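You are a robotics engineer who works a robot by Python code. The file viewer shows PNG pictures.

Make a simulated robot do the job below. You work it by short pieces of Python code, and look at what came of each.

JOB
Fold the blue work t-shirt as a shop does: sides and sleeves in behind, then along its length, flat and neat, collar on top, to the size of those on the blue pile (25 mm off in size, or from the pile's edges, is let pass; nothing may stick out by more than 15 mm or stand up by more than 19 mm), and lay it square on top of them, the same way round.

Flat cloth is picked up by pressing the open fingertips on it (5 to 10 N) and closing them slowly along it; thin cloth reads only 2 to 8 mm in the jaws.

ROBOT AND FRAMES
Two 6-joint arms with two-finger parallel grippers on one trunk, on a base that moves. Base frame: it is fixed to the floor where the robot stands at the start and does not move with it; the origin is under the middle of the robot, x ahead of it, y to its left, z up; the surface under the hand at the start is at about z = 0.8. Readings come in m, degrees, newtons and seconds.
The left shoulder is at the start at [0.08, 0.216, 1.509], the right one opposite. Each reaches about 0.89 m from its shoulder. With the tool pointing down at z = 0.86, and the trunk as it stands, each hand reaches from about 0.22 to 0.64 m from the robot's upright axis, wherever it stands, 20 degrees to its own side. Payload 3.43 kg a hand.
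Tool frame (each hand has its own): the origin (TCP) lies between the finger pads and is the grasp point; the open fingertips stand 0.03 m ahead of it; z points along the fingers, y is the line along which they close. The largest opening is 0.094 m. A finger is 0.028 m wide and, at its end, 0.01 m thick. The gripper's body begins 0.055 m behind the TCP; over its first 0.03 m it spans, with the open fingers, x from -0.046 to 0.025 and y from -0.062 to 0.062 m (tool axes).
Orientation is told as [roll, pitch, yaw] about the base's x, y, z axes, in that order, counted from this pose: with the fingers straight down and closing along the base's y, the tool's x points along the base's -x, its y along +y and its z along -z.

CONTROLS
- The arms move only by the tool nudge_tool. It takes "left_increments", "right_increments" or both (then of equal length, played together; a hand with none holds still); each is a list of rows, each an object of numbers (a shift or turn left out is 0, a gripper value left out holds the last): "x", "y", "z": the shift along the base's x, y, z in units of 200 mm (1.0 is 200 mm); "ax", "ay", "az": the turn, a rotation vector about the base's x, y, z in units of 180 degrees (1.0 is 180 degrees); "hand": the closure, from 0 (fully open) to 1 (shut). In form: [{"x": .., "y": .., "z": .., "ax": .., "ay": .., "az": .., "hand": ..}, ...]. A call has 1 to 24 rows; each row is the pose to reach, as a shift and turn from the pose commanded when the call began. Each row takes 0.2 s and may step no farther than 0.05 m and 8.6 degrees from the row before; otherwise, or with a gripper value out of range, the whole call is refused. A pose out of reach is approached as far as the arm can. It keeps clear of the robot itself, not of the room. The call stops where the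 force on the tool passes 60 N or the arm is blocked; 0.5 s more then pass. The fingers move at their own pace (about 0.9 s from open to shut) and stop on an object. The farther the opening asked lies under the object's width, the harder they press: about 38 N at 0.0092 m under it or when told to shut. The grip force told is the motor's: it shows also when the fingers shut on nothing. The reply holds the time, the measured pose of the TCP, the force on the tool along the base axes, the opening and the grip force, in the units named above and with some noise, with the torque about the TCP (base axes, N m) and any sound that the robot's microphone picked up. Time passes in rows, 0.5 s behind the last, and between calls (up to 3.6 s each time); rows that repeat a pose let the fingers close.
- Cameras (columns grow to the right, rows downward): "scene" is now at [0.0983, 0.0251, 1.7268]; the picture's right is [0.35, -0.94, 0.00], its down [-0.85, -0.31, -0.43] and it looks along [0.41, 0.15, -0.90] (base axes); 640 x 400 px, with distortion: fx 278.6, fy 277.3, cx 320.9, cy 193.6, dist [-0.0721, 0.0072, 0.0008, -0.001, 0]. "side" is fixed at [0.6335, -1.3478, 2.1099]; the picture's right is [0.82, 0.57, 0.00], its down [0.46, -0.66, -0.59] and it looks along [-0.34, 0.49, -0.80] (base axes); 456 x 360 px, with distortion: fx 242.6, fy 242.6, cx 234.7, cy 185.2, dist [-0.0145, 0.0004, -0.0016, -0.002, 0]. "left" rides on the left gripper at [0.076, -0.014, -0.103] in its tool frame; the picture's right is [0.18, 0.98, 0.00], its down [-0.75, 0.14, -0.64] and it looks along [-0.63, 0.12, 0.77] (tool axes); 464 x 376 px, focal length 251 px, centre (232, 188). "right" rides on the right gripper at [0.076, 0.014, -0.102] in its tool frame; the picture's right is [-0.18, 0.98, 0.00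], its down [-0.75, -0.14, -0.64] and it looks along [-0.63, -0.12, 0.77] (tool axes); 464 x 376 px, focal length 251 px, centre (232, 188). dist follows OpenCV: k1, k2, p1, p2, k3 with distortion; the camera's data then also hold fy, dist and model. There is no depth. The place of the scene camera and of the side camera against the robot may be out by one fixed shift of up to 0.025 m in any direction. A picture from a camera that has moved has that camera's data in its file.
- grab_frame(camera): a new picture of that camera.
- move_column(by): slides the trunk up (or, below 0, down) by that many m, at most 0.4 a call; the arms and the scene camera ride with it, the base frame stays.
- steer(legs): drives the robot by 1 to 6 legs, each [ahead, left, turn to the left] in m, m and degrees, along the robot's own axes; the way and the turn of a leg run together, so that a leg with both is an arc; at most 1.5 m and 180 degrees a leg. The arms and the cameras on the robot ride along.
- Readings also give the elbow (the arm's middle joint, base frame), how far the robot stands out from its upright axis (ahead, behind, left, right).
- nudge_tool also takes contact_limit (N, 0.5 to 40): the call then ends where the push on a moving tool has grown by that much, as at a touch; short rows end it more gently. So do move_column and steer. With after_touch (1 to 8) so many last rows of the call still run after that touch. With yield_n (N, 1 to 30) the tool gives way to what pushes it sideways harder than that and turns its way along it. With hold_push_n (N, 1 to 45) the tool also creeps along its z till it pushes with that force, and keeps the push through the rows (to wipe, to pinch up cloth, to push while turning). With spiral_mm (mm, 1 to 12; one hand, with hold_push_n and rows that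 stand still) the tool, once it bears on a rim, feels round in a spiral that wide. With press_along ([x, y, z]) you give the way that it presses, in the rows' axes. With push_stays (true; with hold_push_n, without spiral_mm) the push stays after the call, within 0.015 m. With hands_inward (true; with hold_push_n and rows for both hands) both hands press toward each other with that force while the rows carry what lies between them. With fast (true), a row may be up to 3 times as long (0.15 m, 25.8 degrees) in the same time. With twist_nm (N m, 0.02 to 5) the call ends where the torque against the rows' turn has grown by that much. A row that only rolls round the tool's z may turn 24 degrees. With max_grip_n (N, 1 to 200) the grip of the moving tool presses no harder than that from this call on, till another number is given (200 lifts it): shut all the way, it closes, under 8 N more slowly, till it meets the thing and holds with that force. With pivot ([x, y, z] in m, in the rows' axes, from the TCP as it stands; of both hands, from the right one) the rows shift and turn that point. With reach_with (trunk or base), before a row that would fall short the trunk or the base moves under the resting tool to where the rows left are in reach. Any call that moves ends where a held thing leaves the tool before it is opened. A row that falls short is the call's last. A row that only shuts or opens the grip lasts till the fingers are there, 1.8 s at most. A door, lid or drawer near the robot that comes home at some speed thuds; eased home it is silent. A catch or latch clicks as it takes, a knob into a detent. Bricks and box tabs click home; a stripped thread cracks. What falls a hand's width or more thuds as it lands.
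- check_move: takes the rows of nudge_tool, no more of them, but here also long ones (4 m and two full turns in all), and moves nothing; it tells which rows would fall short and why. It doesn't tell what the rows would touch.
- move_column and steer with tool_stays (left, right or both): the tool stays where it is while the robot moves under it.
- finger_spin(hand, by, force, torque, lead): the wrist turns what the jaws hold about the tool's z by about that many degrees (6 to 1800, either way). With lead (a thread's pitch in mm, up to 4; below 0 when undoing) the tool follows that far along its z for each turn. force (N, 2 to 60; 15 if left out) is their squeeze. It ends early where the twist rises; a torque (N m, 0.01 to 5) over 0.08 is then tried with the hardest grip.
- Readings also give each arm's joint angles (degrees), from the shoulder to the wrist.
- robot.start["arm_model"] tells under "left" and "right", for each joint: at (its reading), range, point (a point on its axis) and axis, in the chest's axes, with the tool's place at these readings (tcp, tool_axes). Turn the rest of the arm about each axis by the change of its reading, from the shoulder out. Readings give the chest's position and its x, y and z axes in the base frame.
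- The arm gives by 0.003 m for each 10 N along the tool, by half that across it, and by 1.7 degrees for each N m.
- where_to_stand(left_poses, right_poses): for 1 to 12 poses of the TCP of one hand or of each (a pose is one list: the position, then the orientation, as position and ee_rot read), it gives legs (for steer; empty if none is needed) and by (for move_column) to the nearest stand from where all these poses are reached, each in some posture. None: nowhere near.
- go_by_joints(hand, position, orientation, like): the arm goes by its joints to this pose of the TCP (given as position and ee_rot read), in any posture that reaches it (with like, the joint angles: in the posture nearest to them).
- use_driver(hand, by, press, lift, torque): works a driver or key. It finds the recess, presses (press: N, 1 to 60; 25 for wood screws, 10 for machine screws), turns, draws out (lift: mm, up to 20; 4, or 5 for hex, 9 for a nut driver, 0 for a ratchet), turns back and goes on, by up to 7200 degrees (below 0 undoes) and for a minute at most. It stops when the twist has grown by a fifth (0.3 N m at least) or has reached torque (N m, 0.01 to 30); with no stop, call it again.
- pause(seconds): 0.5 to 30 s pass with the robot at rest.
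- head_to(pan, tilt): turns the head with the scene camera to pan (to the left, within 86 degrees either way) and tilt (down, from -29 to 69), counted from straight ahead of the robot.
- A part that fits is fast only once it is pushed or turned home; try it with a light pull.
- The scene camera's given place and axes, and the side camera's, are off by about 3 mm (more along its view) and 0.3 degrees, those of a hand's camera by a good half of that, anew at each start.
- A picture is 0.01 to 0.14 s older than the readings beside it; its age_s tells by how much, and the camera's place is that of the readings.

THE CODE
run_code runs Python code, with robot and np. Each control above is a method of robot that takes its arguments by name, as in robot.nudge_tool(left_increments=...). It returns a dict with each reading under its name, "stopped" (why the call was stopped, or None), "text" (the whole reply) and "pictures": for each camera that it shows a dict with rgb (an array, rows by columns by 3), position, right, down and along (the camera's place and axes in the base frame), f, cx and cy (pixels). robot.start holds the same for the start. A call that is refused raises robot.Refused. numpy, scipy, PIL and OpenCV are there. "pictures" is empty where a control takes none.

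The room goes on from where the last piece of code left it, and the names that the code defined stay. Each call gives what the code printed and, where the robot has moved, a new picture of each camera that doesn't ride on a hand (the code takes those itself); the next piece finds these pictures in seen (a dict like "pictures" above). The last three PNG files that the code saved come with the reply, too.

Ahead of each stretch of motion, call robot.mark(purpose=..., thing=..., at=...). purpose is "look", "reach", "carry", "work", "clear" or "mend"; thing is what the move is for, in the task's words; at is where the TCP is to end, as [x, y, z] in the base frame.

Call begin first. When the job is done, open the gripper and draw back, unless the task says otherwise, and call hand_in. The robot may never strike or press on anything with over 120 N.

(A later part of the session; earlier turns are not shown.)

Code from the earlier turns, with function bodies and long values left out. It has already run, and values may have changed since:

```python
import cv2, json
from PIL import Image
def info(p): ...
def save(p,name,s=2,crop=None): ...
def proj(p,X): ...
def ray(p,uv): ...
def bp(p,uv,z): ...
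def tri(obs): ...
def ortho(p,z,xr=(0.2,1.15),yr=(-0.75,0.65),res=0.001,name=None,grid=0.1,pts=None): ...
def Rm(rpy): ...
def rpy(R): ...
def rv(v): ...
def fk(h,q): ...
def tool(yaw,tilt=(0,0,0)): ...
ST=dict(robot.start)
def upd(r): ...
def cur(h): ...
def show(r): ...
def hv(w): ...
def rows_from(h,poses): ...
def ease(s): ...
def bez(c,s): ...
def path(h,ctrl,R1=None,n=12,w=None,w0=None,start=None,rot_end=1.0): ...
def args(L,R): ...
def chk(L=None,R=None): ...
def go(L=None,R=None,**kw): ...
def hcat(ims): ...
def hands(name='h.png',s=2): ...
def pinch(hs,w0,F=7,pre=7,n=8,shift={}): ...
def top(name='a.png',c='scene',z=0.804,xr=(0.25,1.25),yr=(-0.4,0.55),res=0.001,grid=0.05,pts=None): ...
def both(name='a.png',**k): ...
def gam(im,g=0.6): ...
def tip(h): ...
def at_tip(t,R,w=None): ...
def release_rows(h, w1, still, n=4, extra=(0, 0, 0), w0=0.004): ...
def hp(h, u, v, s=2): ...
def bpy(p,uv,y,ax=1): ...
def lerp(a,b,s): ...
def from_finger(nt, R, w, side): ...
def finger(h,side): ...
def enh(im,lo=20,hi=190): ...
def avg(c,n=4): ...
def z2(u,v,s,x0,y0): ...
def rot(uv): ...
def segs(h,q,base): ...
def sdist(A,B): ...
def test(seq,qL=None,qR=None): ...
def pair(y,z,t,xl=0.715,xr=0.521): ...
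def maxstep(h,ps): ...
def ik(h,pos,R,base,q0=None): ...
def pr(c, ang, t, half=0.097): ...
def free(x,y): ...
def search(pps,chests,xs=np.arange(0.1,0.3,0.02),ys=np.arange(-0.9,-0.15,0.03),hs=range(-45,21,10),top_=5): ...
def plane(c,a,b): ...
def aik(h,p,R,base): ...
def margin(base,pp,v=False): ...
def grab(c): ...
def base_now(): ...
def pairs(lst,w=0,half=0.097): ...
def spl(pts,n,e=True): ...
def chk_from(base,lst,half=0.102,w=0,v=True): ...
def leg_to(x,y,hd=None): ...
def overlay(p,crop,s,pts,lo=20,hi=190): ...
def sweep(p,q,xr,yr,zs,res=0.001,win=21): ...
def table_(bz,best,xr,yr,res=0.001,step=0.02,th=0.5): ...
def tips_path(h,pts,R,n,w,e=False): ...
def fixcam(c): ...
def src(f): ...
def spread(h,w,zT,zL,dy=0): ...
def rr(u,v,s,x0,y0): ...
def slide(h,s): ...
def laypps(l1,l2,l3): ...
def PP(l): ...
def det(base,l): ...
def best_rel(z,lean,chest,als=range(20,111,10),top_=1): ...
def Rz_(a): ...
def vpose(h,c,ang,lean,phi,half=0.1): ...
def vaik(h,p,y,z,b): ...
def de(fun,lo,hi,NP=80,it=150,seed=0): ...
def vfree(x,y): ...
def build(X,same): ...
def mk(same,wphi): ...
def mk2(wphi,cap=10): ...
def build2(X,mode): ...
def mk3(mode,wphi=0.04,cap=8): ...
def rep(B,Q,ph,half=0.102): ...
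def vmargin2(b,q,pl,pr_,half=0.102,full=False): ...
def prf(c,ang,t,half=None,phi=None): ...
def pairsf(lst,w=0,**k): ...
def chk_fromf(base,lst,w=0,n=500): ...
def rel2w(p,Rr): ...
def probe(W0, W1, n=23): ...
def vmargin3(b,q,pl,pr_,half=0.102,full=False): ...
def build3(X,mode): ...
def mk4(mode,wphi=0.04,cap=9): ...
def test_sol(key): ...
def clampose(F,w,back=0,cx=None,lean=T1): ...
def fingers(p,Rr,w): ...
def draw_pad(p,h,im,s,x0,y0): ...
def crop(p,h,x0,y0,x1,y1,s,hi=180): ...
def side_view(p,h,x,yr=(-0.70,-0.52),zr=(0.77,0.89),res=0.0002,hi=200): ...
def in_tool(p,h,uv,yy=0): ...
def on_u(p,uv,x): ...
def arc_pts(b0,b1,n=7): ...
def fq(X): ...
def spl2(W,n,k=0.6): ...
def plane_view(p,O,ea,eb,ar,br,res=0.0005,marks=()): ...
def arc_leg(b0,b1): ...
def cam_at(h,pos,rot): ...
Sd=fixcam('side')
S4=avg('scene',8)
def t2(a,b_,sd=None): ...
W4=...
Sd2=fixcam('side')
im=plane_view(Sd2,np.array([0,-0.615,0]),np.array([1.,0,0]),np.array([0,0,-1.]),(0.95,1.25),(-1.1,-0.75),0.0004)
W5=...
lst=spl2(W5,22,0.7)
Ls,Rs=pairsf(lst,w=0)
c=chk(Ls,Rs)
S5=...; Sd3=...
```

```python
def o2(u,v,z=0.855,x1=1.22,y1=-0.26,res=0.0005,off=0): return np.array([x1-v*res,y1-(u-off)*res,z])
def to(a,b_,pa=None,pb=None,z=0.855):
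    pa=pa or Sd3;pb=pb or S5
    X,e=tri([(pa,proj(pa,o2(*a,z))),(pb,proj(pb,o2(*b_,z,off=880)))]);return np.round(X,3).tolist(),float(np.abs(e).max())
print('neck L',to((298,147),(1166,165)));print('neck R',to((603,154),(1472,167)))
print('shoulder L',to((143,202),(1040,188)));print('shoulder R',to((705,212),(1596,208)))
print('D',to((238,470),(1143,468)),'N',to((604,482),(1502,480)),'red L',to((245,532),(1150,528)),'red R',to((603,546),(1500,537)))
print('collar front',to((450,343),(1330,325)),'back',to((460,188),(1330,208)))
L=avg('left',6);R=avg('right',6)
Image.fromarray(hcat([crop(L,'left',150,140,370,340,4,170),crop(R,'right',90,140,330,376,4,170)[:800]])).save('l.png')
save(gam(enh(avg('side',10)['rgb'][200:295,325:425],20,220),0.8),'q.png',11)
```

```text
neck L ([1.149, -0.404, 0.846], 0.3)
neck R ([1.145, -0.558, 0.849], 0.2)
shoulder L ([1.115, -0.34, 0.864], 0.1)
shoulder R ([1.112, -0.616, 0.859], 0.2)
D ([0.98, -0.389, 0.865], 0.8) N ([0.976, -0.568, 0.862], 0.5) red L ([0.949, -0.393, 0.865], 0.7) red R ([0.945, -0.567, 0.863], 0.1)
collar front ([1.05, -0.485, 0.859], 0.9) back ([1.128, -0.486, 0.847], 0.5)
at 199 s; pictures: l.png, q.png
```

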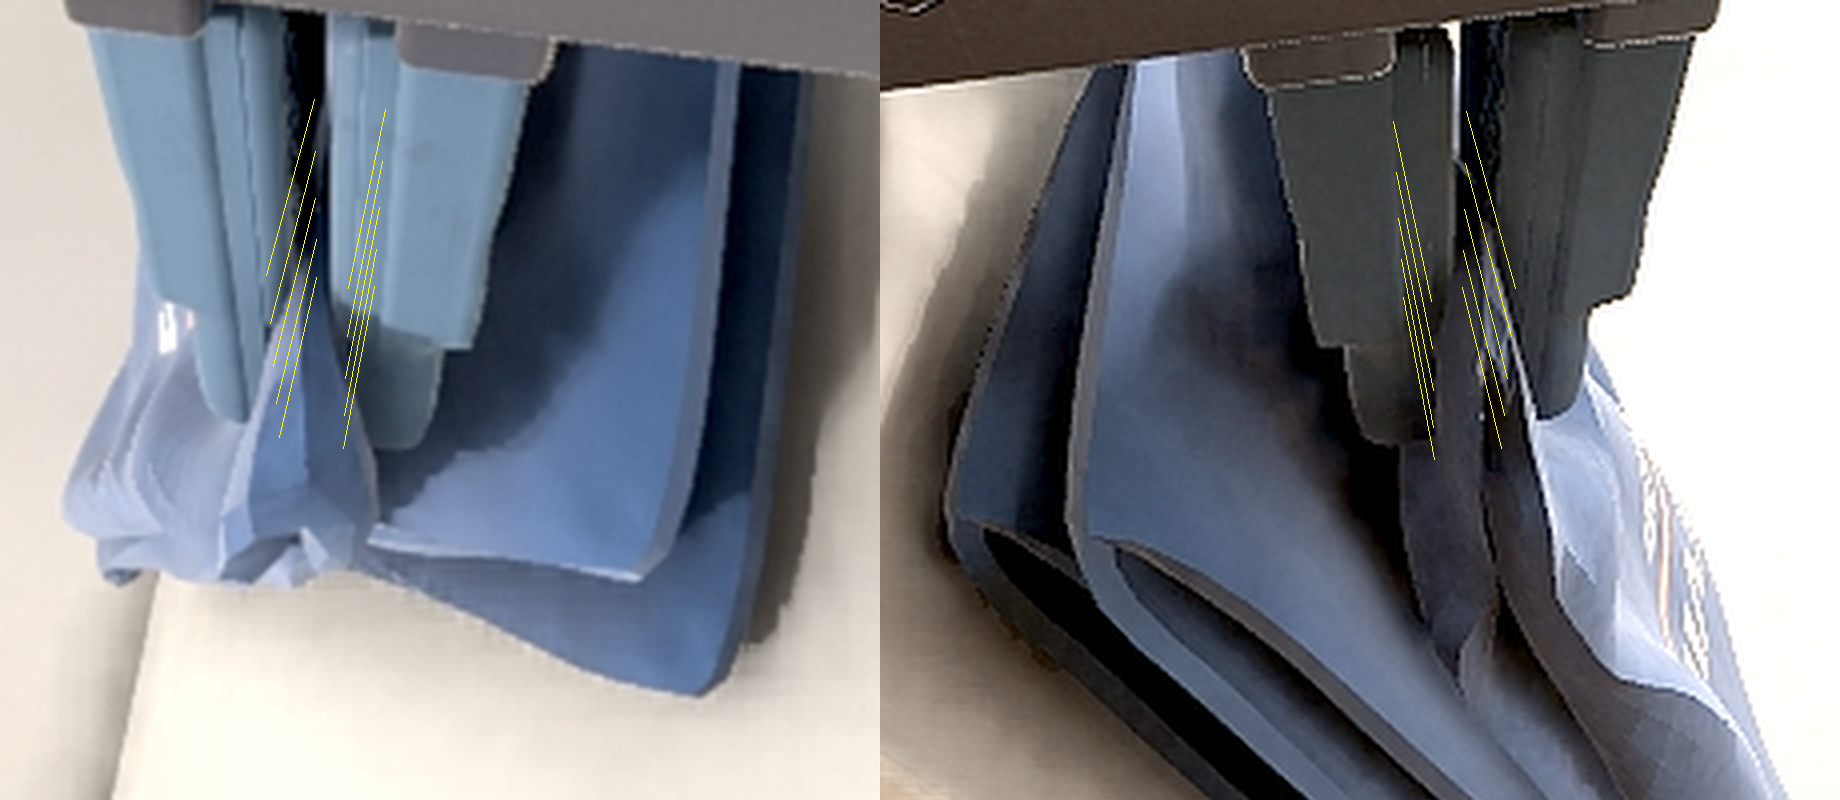

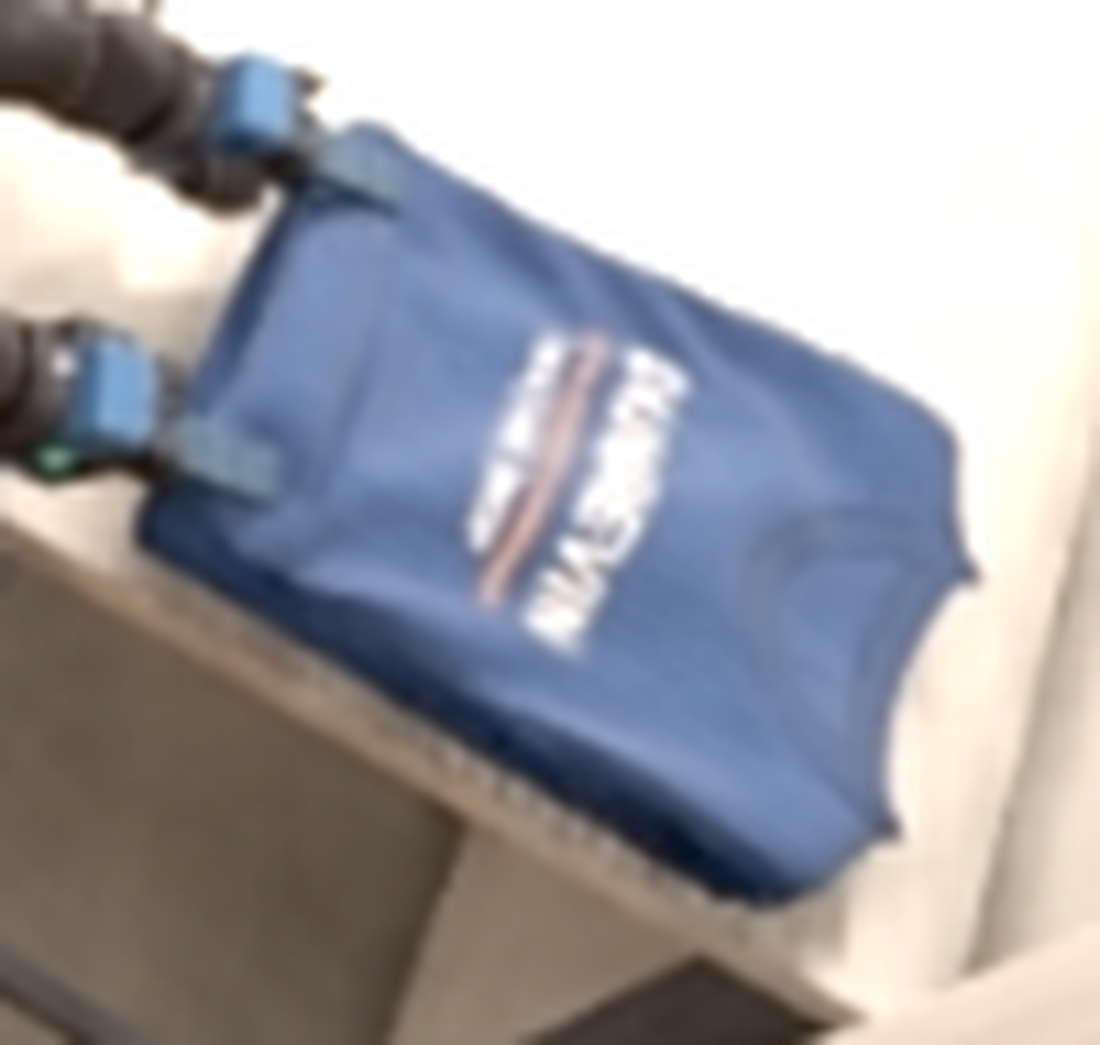

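```python
t_=np.radians(66);Nn=np.array([np.cos(t_),0,np.sin(t_)])
M0=np.array([0.8375,-0.476,0.861]);Flow=M0-Nn*0.005
seq=[(0,-0.001,0.016),(0,-0.003,0.025),(0,-0.005,0.034),(0,-0.006,0.042),(-0.002,-0.007,0.046),(-0.008,-0.007,0.046),(-0.017,-0.008,0.046),(-0.028,-0.009,0.046),(-0.040,-0.010,0.046),(-0.051,-0.010,0.046),(-0.060,-0.009,0.046),(-0.066,-0.007,0.046)]
lst=[(Flow+np.array([dx,0,dz])+Nn*w/2,90,-66,w) for dx,dz,w in seq]
Ls,Rs=pairsf(lst)
print(maxstep('left',Ls),maxstep('right',Rs));c=chk(Ls,Rs)
if 'fall short' not in c['text']:
    robot.mark(purpose='clear',thing='folded blue t-shirt',at=[float(v) for v in Rs[-1][0]])
    r=go(Ls,Rs);hands()
    Sd3=fixcam('side');S5=avg('scene',8);S5['position']=S5['position']+np.array([0.002,-0.003,0])
    save(hcat([gam(enh(ortho(p,0.855,(0.72,1.22),(-0.70,-0.26),0.0005,grid=0.05),10,220),0.85) for p in(Sd3,S5)]),'a.png',1)
    save(gam(enh(S5['rgb'][40:240,320:540],10,200),0.8),'s.png',5)
```

```text
(np.float64(0.012), np.float64(0.48)) (np.float64(0.012), np.float64(0.42))
every row is in reach
stopped None t 202.6 base [0.2566, -0.312, -11.8] chest [0.2547, -0.3129, 1.2927]
left [0.7531, -0.3885, 0.8818] [67.8, 8.8, -69.6] F [0.2, -1.6, 0.3] w 0.0455 0.0 [-48.0, 7.4, 0.0, 92.9, -67.4, -88.2, -21.3]
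right [0.7537, -0.5861, 0.8814] [-67.6, -8.8, 110.3] F [-0.2, -1.7, 0.2] w 0.0455 0.1 [11.1, -6.2, 0.0, 108.3, 53.5, -57.2, -138.6]
["left joints allow a turn about the tool's z of: [150.0, -190.0]", "right joints allow a turn about the tool's z of: [310.0, -30.0]"]
at 203 s; pictures: scene, side, h.png, a.png, s.png
```

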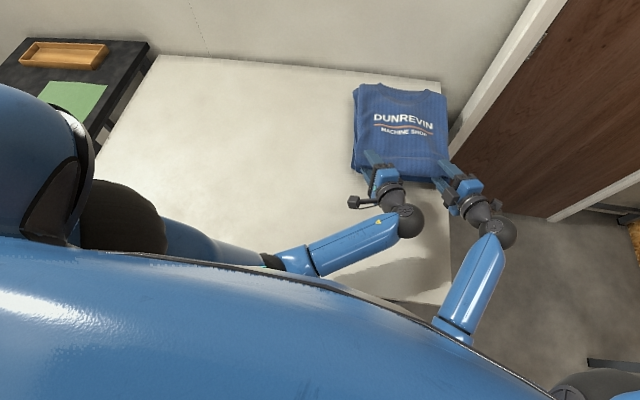

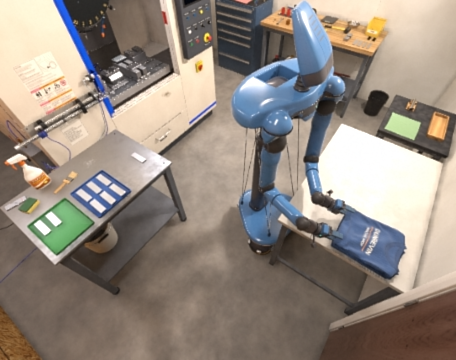

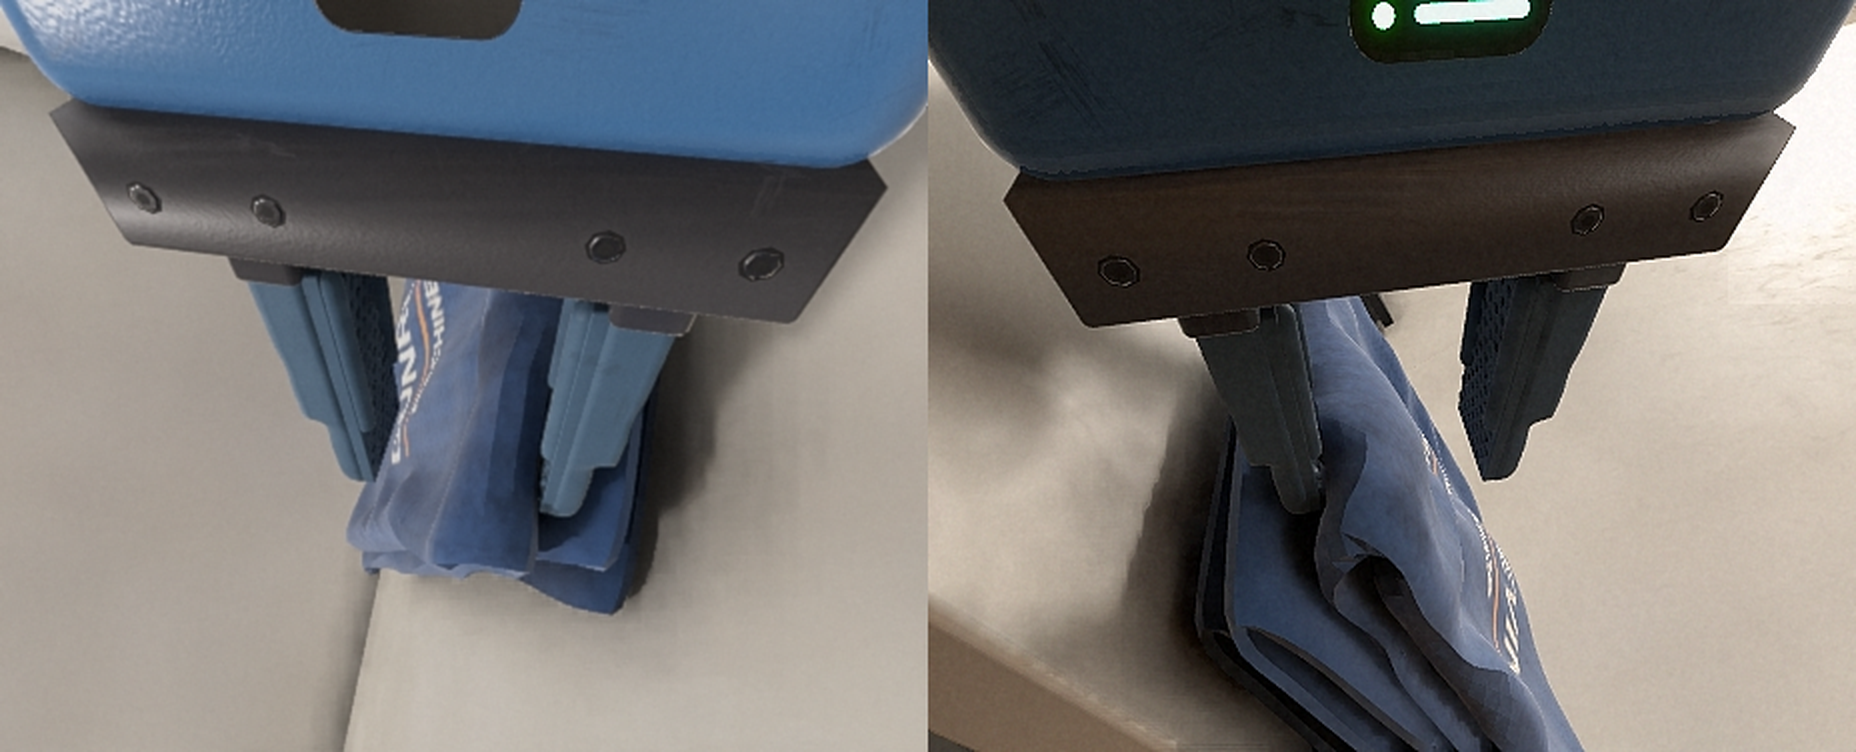

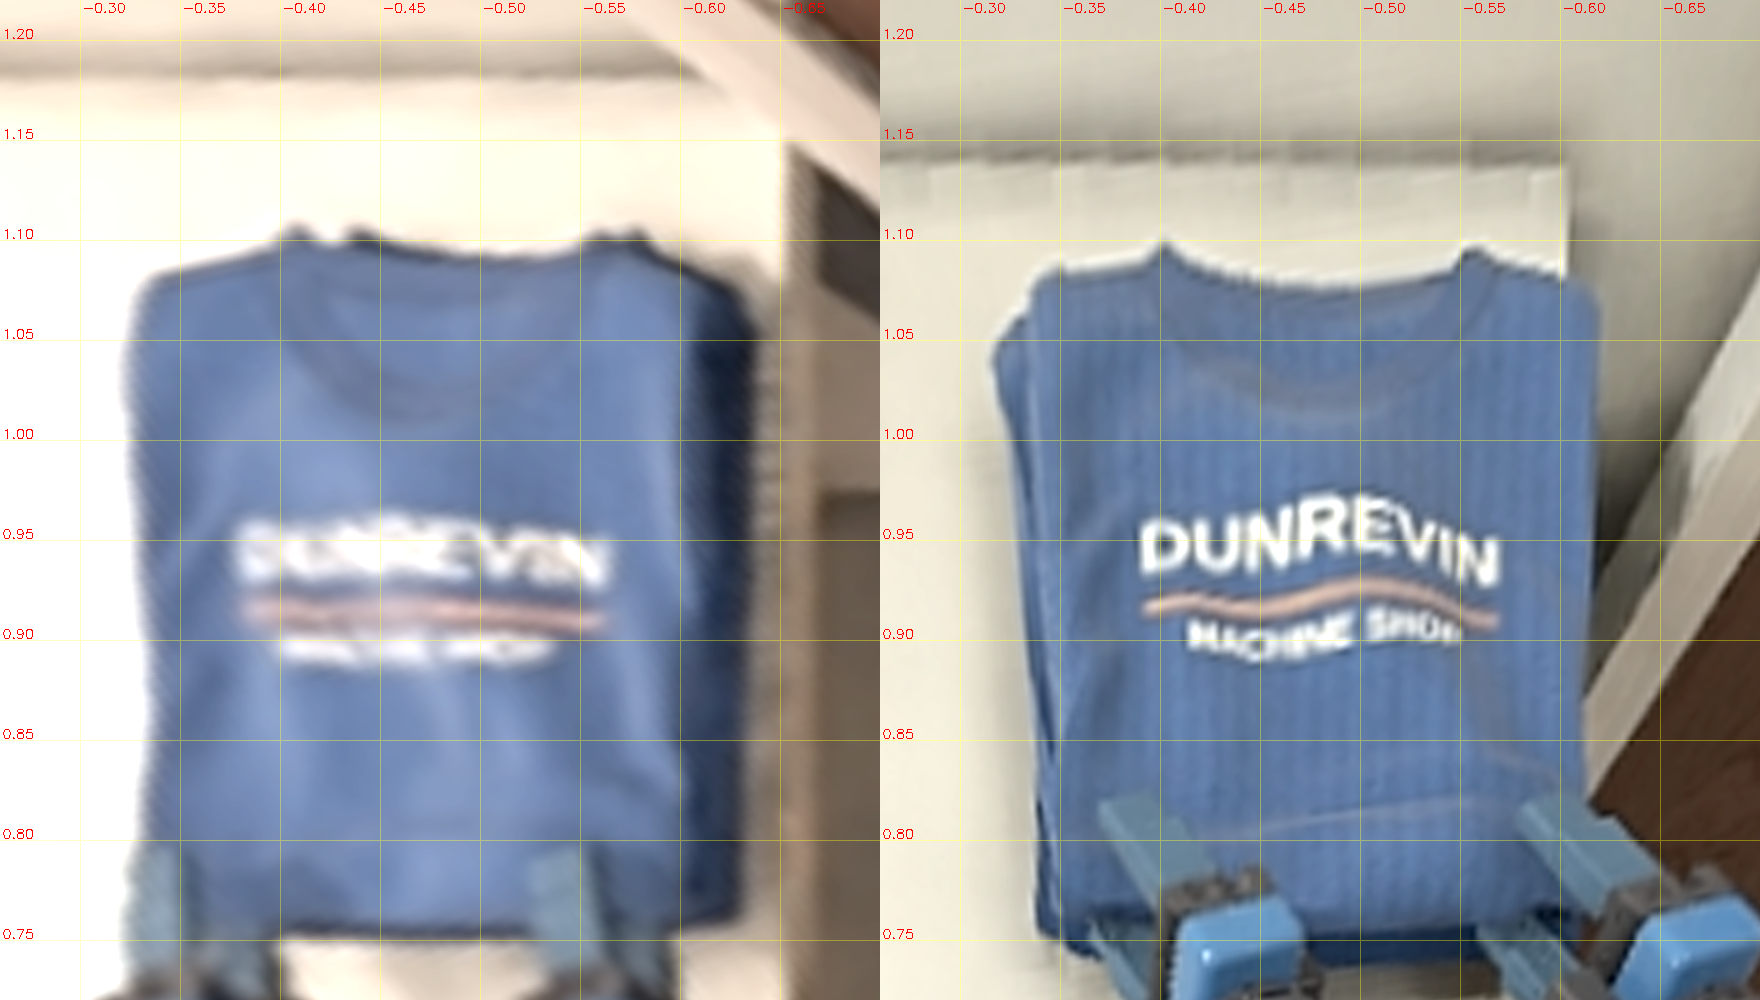

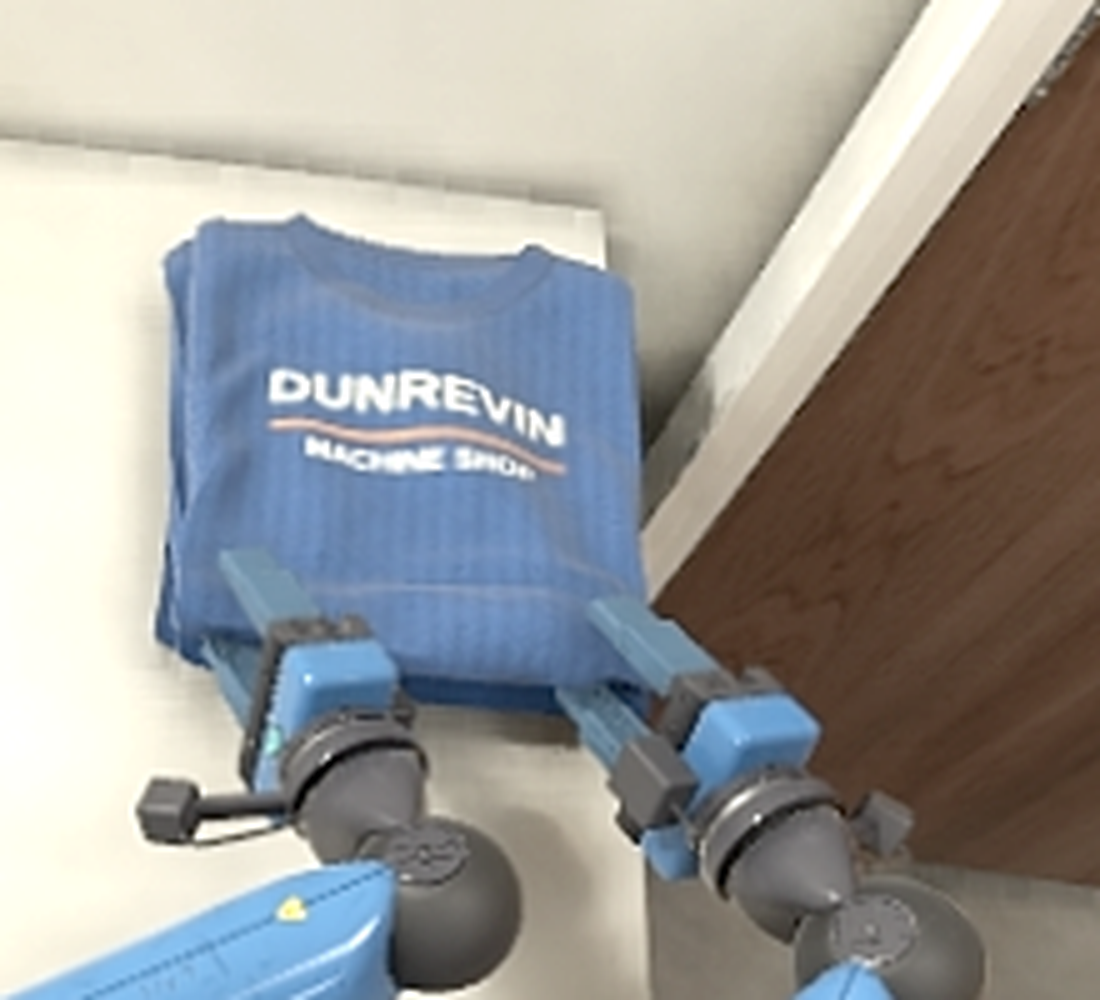

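```python
a=gam(enh(ortho(S4,0.81,(0.70,1.22),(-0.70,-0.26),0.0005,grid=0.05),10,220),0.7);b_=gam(enh(ortho(S5,0.81,(0.70,1.22),(-0.70,-0.26),0.0005,grid=0.05),10,220),0.7)
save(hcat([a,b_]),'a.png',1)
a=gam(enh(ortho(Sd,0.825,(0.70,1.22),(-0.70,-0.26),0.0005,grid=0.05),10,220),0.7);b_=gam(enh(ortho(Sd3,0.825,(0.70,1.22),(-0.70,-0.26),0.0005,grid=0.05),10,220),0.7)
save(hcat([a,b_]),'b.png',1)
Lh,Rh=L,R
L=avg('left',6);R=avg('right',6)
def xview(p,h,y,xr=(0.72,0.90),zr=(0.79,0.90),res=0.0002,hi=150):
    im=plane_view(p,np.array([0,y,0]),np.array([1.,0,0]),np.array([0,0,-1.]),xr,(-zr[1],-zr[0]),res)
    im=gam(im,0.75).copy()
    if h:
        P0,Rr=cur(h);px=lambda q:(int((q[0]-xr[0])/res),int((zr[1]-q[2])/res))
        n=Rr[:,1]*np.sign(Rr[2,1]);t=P0+0.03*Rr[:,2];w=ST[h+'_grip_width']
        for sg in(-1,1):
            f=t+sg*n*w/2;cv2.polylines(im,[np.array([px(f-0.05*Rr[:,2]),px(f),px(f+sg*0.01*n)])],False,(255,255,0),1)
    return im
save(np.vstack([xview(Rh,None,-0.614),xview(R,'right',-0.614)]),'r.png',1)
print(fingers(*cur('left'),0.0455),fingers(*cur('right'),0.0455))
```

```text
(array([ 0.76934958, -0.37716862,  0.84978261]), array([ 0.78770959, -0.37721669,  0.89141381])) (array([ 0.76985961, -0.57482669,  0.84931664]), array([ 0.78835413, -0.57484719,  0.89088829]))
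at 203 s; pictures: a.png, b.png, r.png
```

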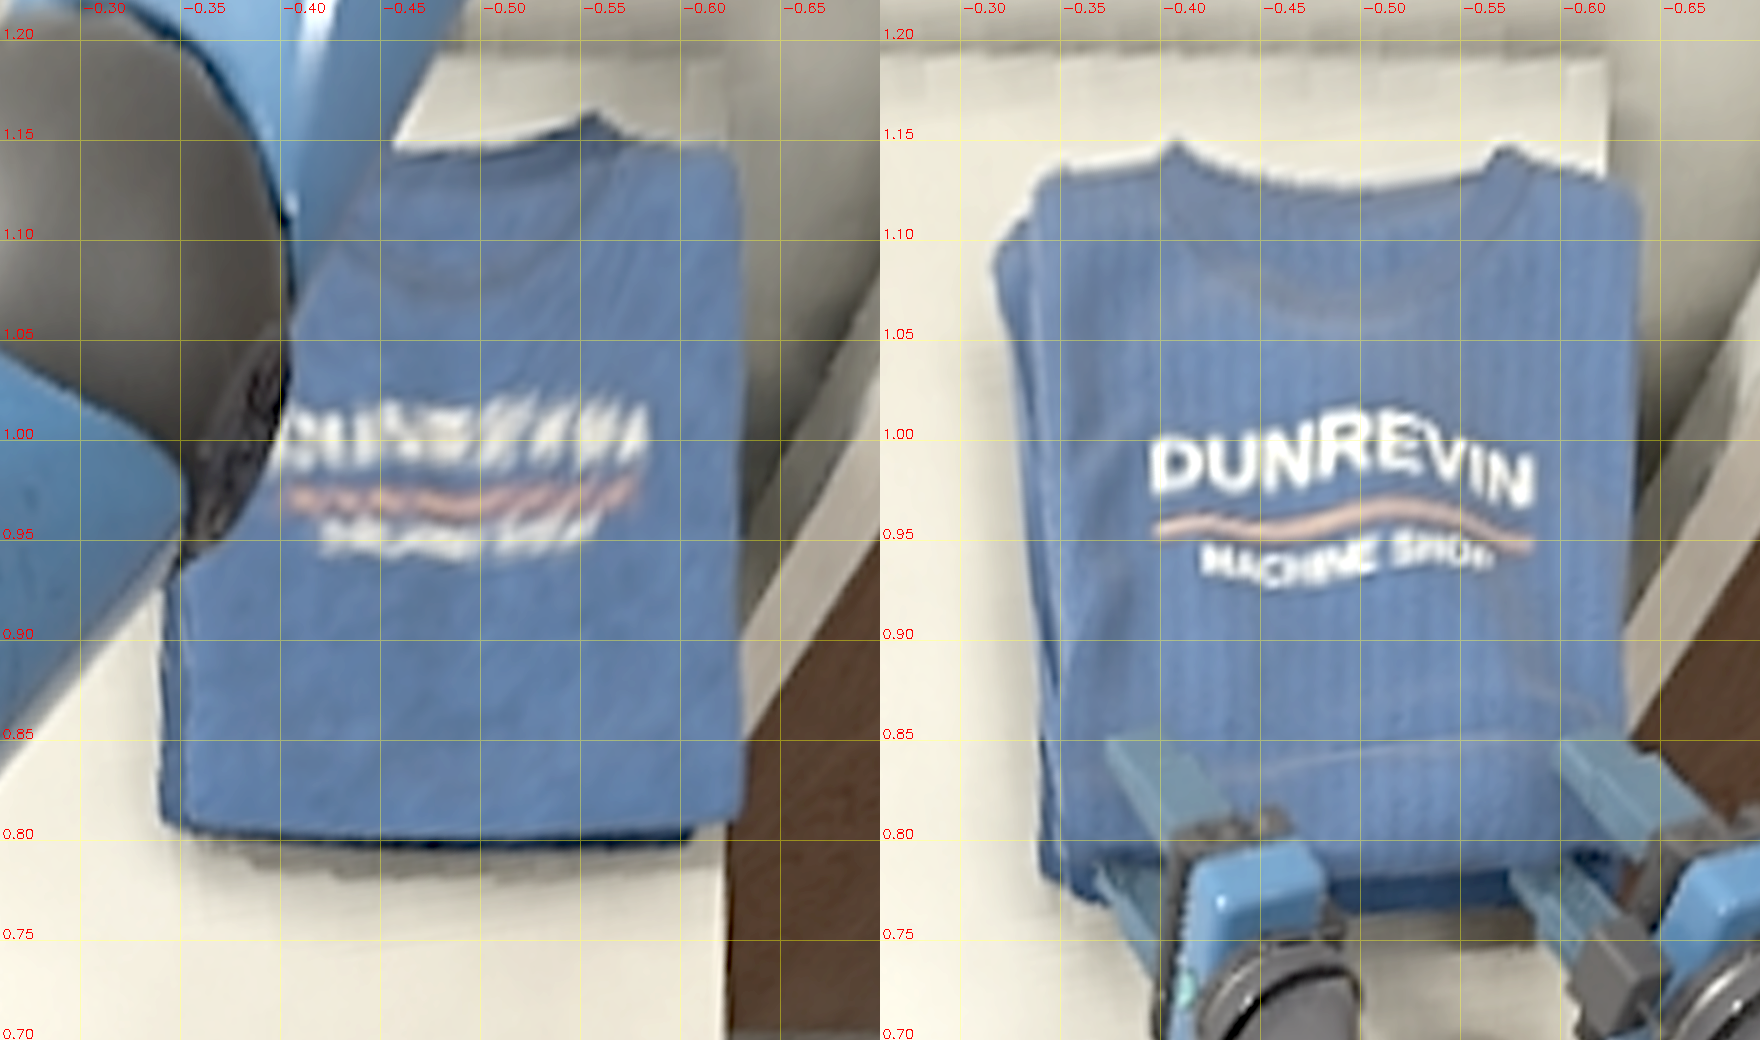

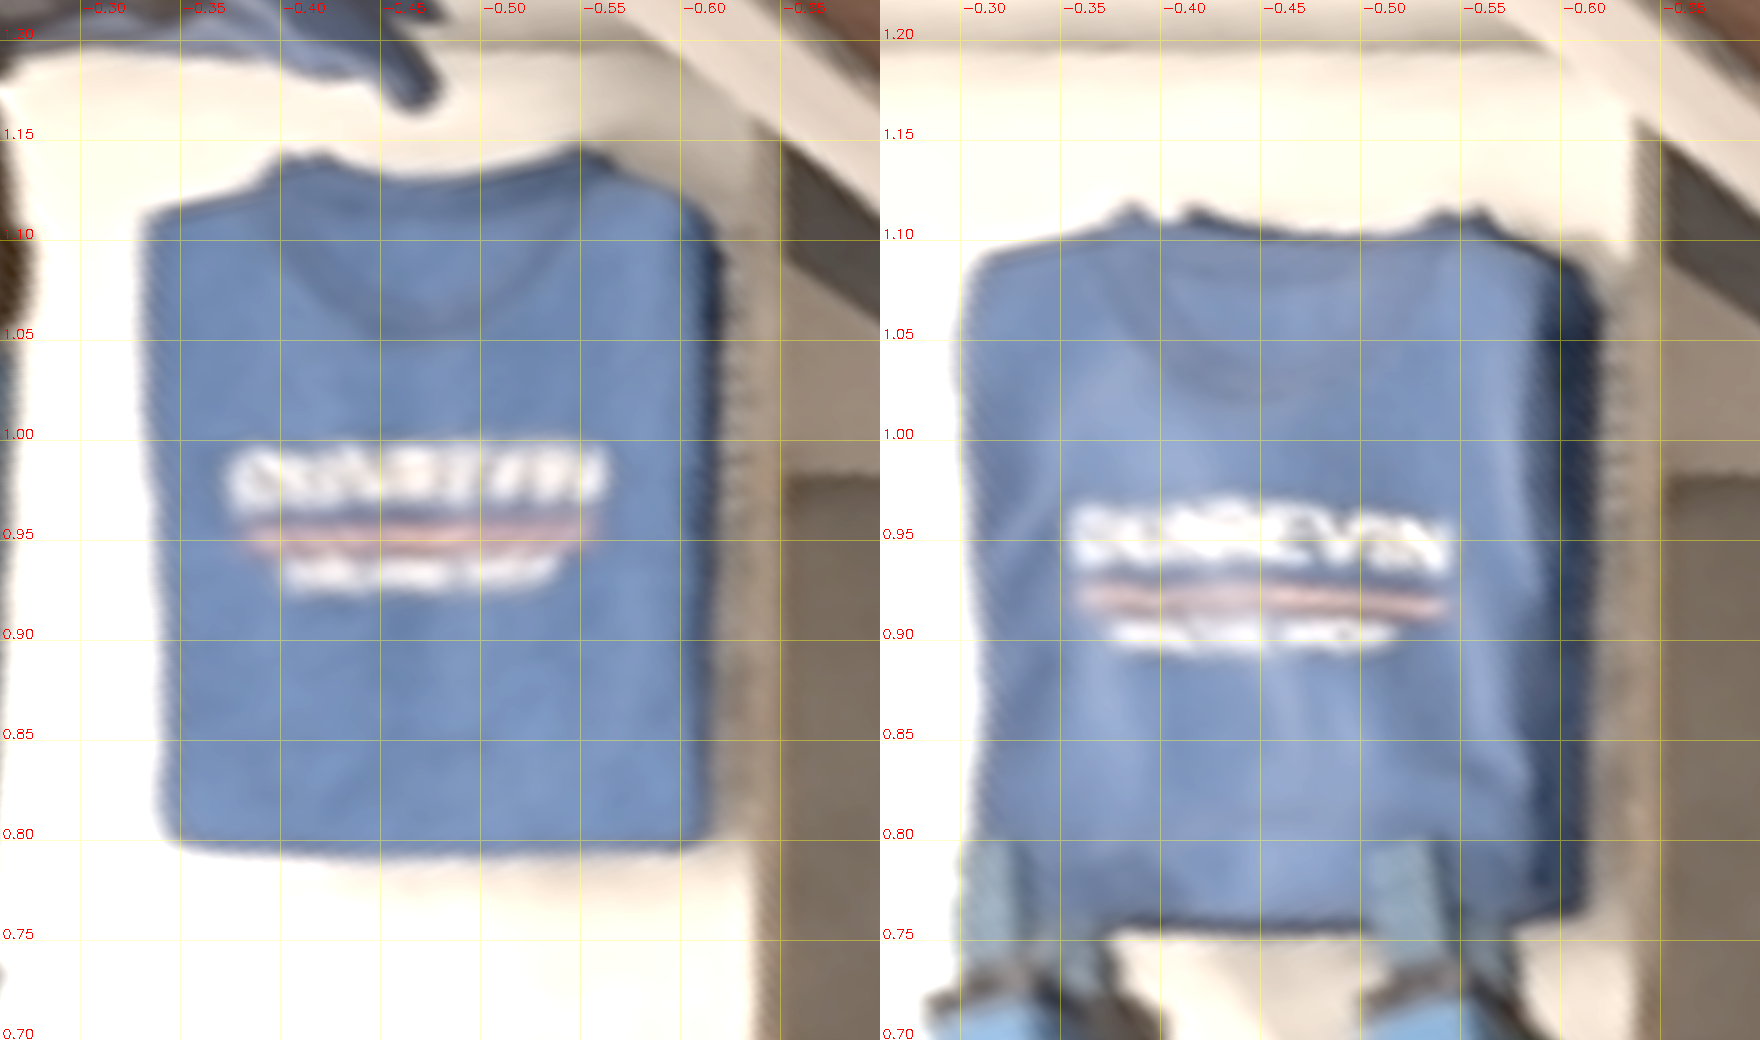

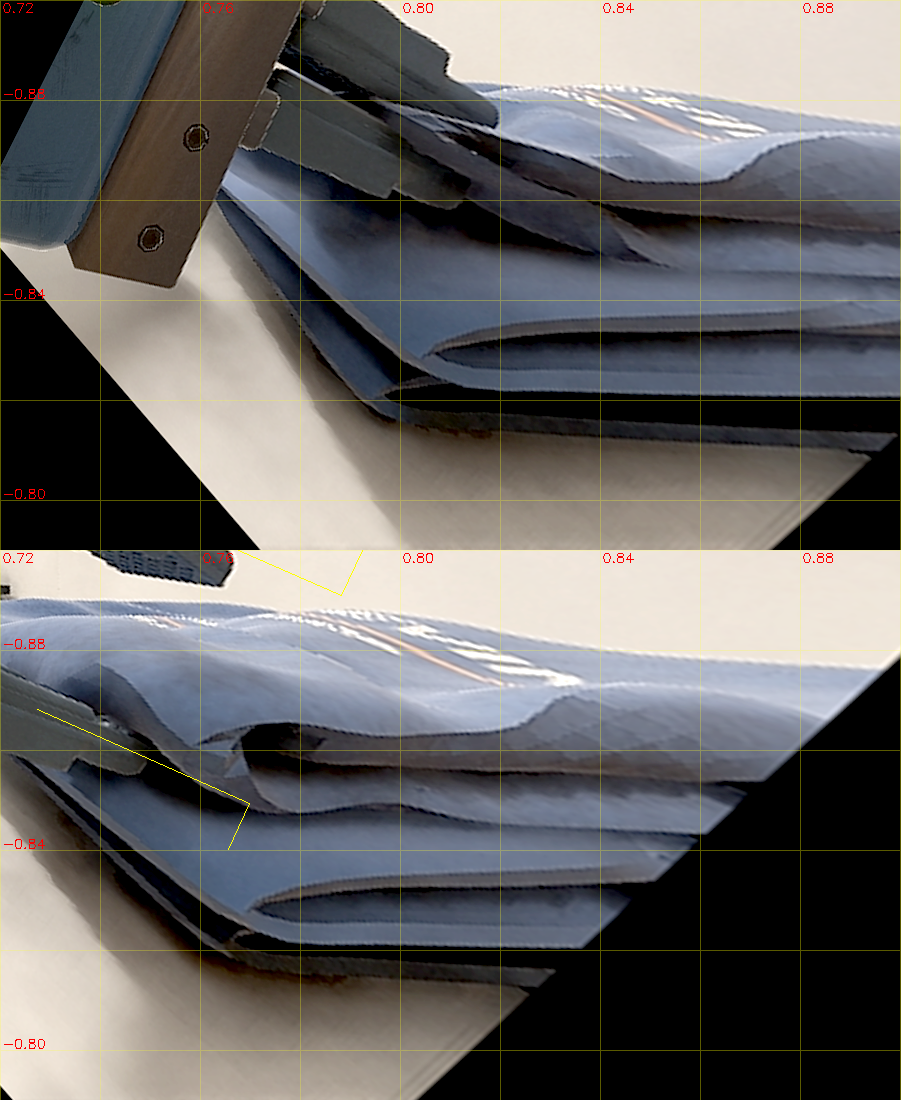

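```python
print(L['position'],R['position'],S5['position'])
def red_pts(p,th=12):
    im=cv2.resize(p['rgb'],None,fx=4,fy=4,interpolation=cv2.INTER_CUBIC).astype(float);m=im[...,0]-im[...,2]*0.5-im[...,1]*0.5
    return im,m
# the red line as seen by the head camera, then its height from the other views
o=ortho(S5,0.86,(0.88,0.95),(-0.58,-0.38),0.0005,grid=0).astype(float);m=cv2.GaussianBlur(o[...,0]-o[...,2],(0,0),2)
def sample(p,X):
    uv=proj(p,X).astype(np.float32);im=p['rgb'].astype(np.float32);g=im[...,0]-im[...,2]
    return cv2.remap(g,uv[None,:,0],uv[None,:,1],cv2.INTER_CUBIC)[0]
for c_ in range(30,390,24):
    r_=np.argmax(m[:,c_]);X0=np.array([0.95-r_*0.0005,-0.38-c_*0.0005,0.86]);d=X0-S5['position'];zs=np.arange(0.845,0.895,0.0005)
    X=S5['position']+d*((zs-S5['position'][2])/d[2])[:,None]
    out=[]
    for p in(Sd3,L,R):
        s=sample(p,X);k=np.argmax(s);out.append((round(zs[k],3),round(s[k])))
    print(np.round(X0,3),[(float(a),b) for a,b in out])
bz,best=sweep(S5,Sd3,(0.74,1.12),(-0.64,-0.32),np.arange(0.835,0.895,0.001),win=31)
table_(bz,best,(0.74,1.12),(-0.64,-0.32),th=0.6)
```

```text
[ 0.6349 -0.3566  0.9187] [ 0.6866 -0.6943  0.8955] [ 0.35059982 -0.31604623  1.5111    ]
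[ 0.912 -0.395  0.86 ] [(0.855, 13), (0.86, 10), (0.889, 31)]
[ 0.915 -0.407  0.86 ] [(0.861, 18), (0.864, 2), (0.895, 31)]
[ 0.915 -0.419  0.86 ] [(0.864, 20), (0.861, -4), (0.892, 31)]
[ 0.912 -0.431  0.86 ] [(0.862, 15), (0.87, 0), (0.879, 31)]
[ 0.912 -0.443  0.86 ] [(0.859, 12), (0.859, 16), (0.885, 31)]
[ 0.912 -0.455  0.86 ] [(0.858, 12), (0.861, 23), (0.882, 32)]
[ 0.914 -0.467  0.86 ] [(0.86, 13), (0.865, 54), (0.882, 32)]
[ 0.918 -0.479  0.86 ] [(0.866, 17), (0.87, 44), (0.884, 31)]
[ 0.921 -0.491  0.86 ] [(0.869, 24), (0.874, 30), (0.883, 31)]
[ 0.922 -0.503  0.86 ] [(0.874, 31), (0.895, 4), (0.882, 30)]
[ 0.922 -0.515  0.86 ] [(0.875, 31), (0.891, 4), (0.894, 29)]
[ 0.919 -0.527  0.86 ] [(0.873, 27), (0.893, 4), (0.894, 29)]
[ 0.914 -0.539  0.86 ] [(0.867, 23), (0.864, 4), (0.869, 37)]
[ 0.908 -0.551  0.86 ] [(0.859, 19), (0.845, 3), (0.863, 40)]
[ 0.933 -0.563  0.86 ] [(0.894, 23), (0.853, 3), (0.887, 27)]
      -0.33 -0.35 -0.37 -0.39 -0.41 -0.43 -0.45 -0.47 -0.49 -0.51 -0.53 -0.55 -0.57 -0.59 -0.61 -0.63
 1.11    47    49    46    45    44     .     .    35    35    35    37     .     .     .     .     .
 1.09     .    50    46    45    45    35     .     .    35    35    36    35    43     .     .     .
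 1.07    84    52    51     .     .     .     .    54     .     .     .     .     .     .     .     .
 1.05     .     .     .     .     .     .     .     .     .     .     .     .     .     .     .     .
 1.03    45     .     .     .     .     .     .     .     .     .     .     .     .     .     .     .
 1.01    52     .     .     .     .     .     .     .     .     .     .     .     .     .     .     .
 0.99    57    76     .     .     .     .     .     .    63     .     .     .     .     .     .     .
 0.97    58    77     .     .     .    60     .     .    71    71     .    59     .    74    72     .
 0.95    57     .    75     .     .     .     .     .     .     .     .     .     .    72     .     .
 0.93    57     .    72     .     .     .     .     .     .     .     .     .     .     .     .     .
 0.91     .    50    68     .    63     .     .     .     .    73     .     .    57     .     .     .
 0.89     .    52    69     .    66    63     .     .     .    74     .    47     .     .     .     .
 0.87    58     .     .     .    66    64    61    62     .    73    72    70     .     .    35     .
 0.85    61     .     .     .     .     .     .     .     .     .     .     .     .     .     .     .
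 0.83     .     .     .     .     .     .     .     .     .     .     .     .     .     .     .     .
 0.81     .     .     .     .     .     .     .     .     .     .     .     .     .     .     .     .
 0.79     .     .     .     .     .     .     .     .     .     .     .     .     .     .     .     .
 0.77     .     .     .     .     .     .     .     .    46    48     .     .     .     .     .     .
 0.75    76     .     .     .     .     .     .     .     .     .     .     .     .     .     .     .
at 203 s; pictures: none, as the robot has not moved
```

```python
def lowpose(dx,dz,w=0.0455,lean=-66):
    t=np.radians(-lean);Nn=np.array([np.cos(t),0,np.sin(t)]);return (Flow+np.array([dx,0,dz])+Nn*w/2,90,lean,w)
seq=[(-0.066,-0.009),(-0.0655,-0.0102)]+[(-0.0655+0.036*ease(i/8),-0.0102) for i in range(1,9)]
Ls,Rs=pairsf([lowpose(*s) for s in seq]);Ls=[(a,b_,None) for a,b_,_ in Ls];Rs=[(a,b_,None) for a,b_,_ in Rs]
print(maxstep('left',Ls),maxstep('right',Rs));c=chk(Ls,Rs)
def look():
    global Sd3,S5
    Sd3=fixcam('side');S5=avg('scene',8);S5['position']=S5['position']+np.array([0.002,-0.003,0])
    save(hcat([gam(enh(ortho(p,0.855,(0.72,1.22),(-0.70,-0.26),0.0005,grid=0.05),10,220),0.85) for p in(Sd3,S5)]),'a.png',1)
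if 'fall short' not in c['text']:
    robot.mark(purpose='mend',thing='blue pile',at=[float(v) for v in Rs[-1][0]])
    r=go(Ls,Rs);hands();look()
    R=avg('right',6);save(xview(R,'right',-0.614),'r.png',1)
    print(fingers(*cur('left'),0.0455),fingers(*cur('right'),0.0455))
```

```text
(np.float64(0.0056), np.float64(0.25)) (np.float64(0.0056), np.float64(0.06))
every row is in reach
stopped None t 205.0 base [0.2566, -0.312, -11.8] chest [0.2536, -0.3129, 1.2927]
left [0.7887, -0.3877, 0.8795] [67.4, 8.5, -69.7] F [-2.6, 0.0, 3.4] w 0.0452 0.1 [-43.6, 10.3, 0.0, 88.9, -66.1, -83.7, -21.9]
right [0.7887, -0.5866, 0.8791] [-67.7, -8.7, 110.3] F [-2.3, -3.7, 4.2] w 0.0452 0.0 [8.9, -1.0, 0.0, 102.3, 52.5, -55.0, -137.7]
["left joints allow a turn about the tool's z of: [150.0, -190.0]", "right joints allow a turn about the tool's z of: [310.0, -30.0]"]
(array([ 0.80480811, -0.37661447,  0.84732544]), array([ 0.8233616 , -0.3763714 ,  0.88887011])) (array([ 0.8049339 , -0.5753643 ,  0.84704096]), array([ 0.82333595, -0.5753465 ,  0.88865363]))
at 205 s; pictures: scene, side, h.png, a.png, r.png
```

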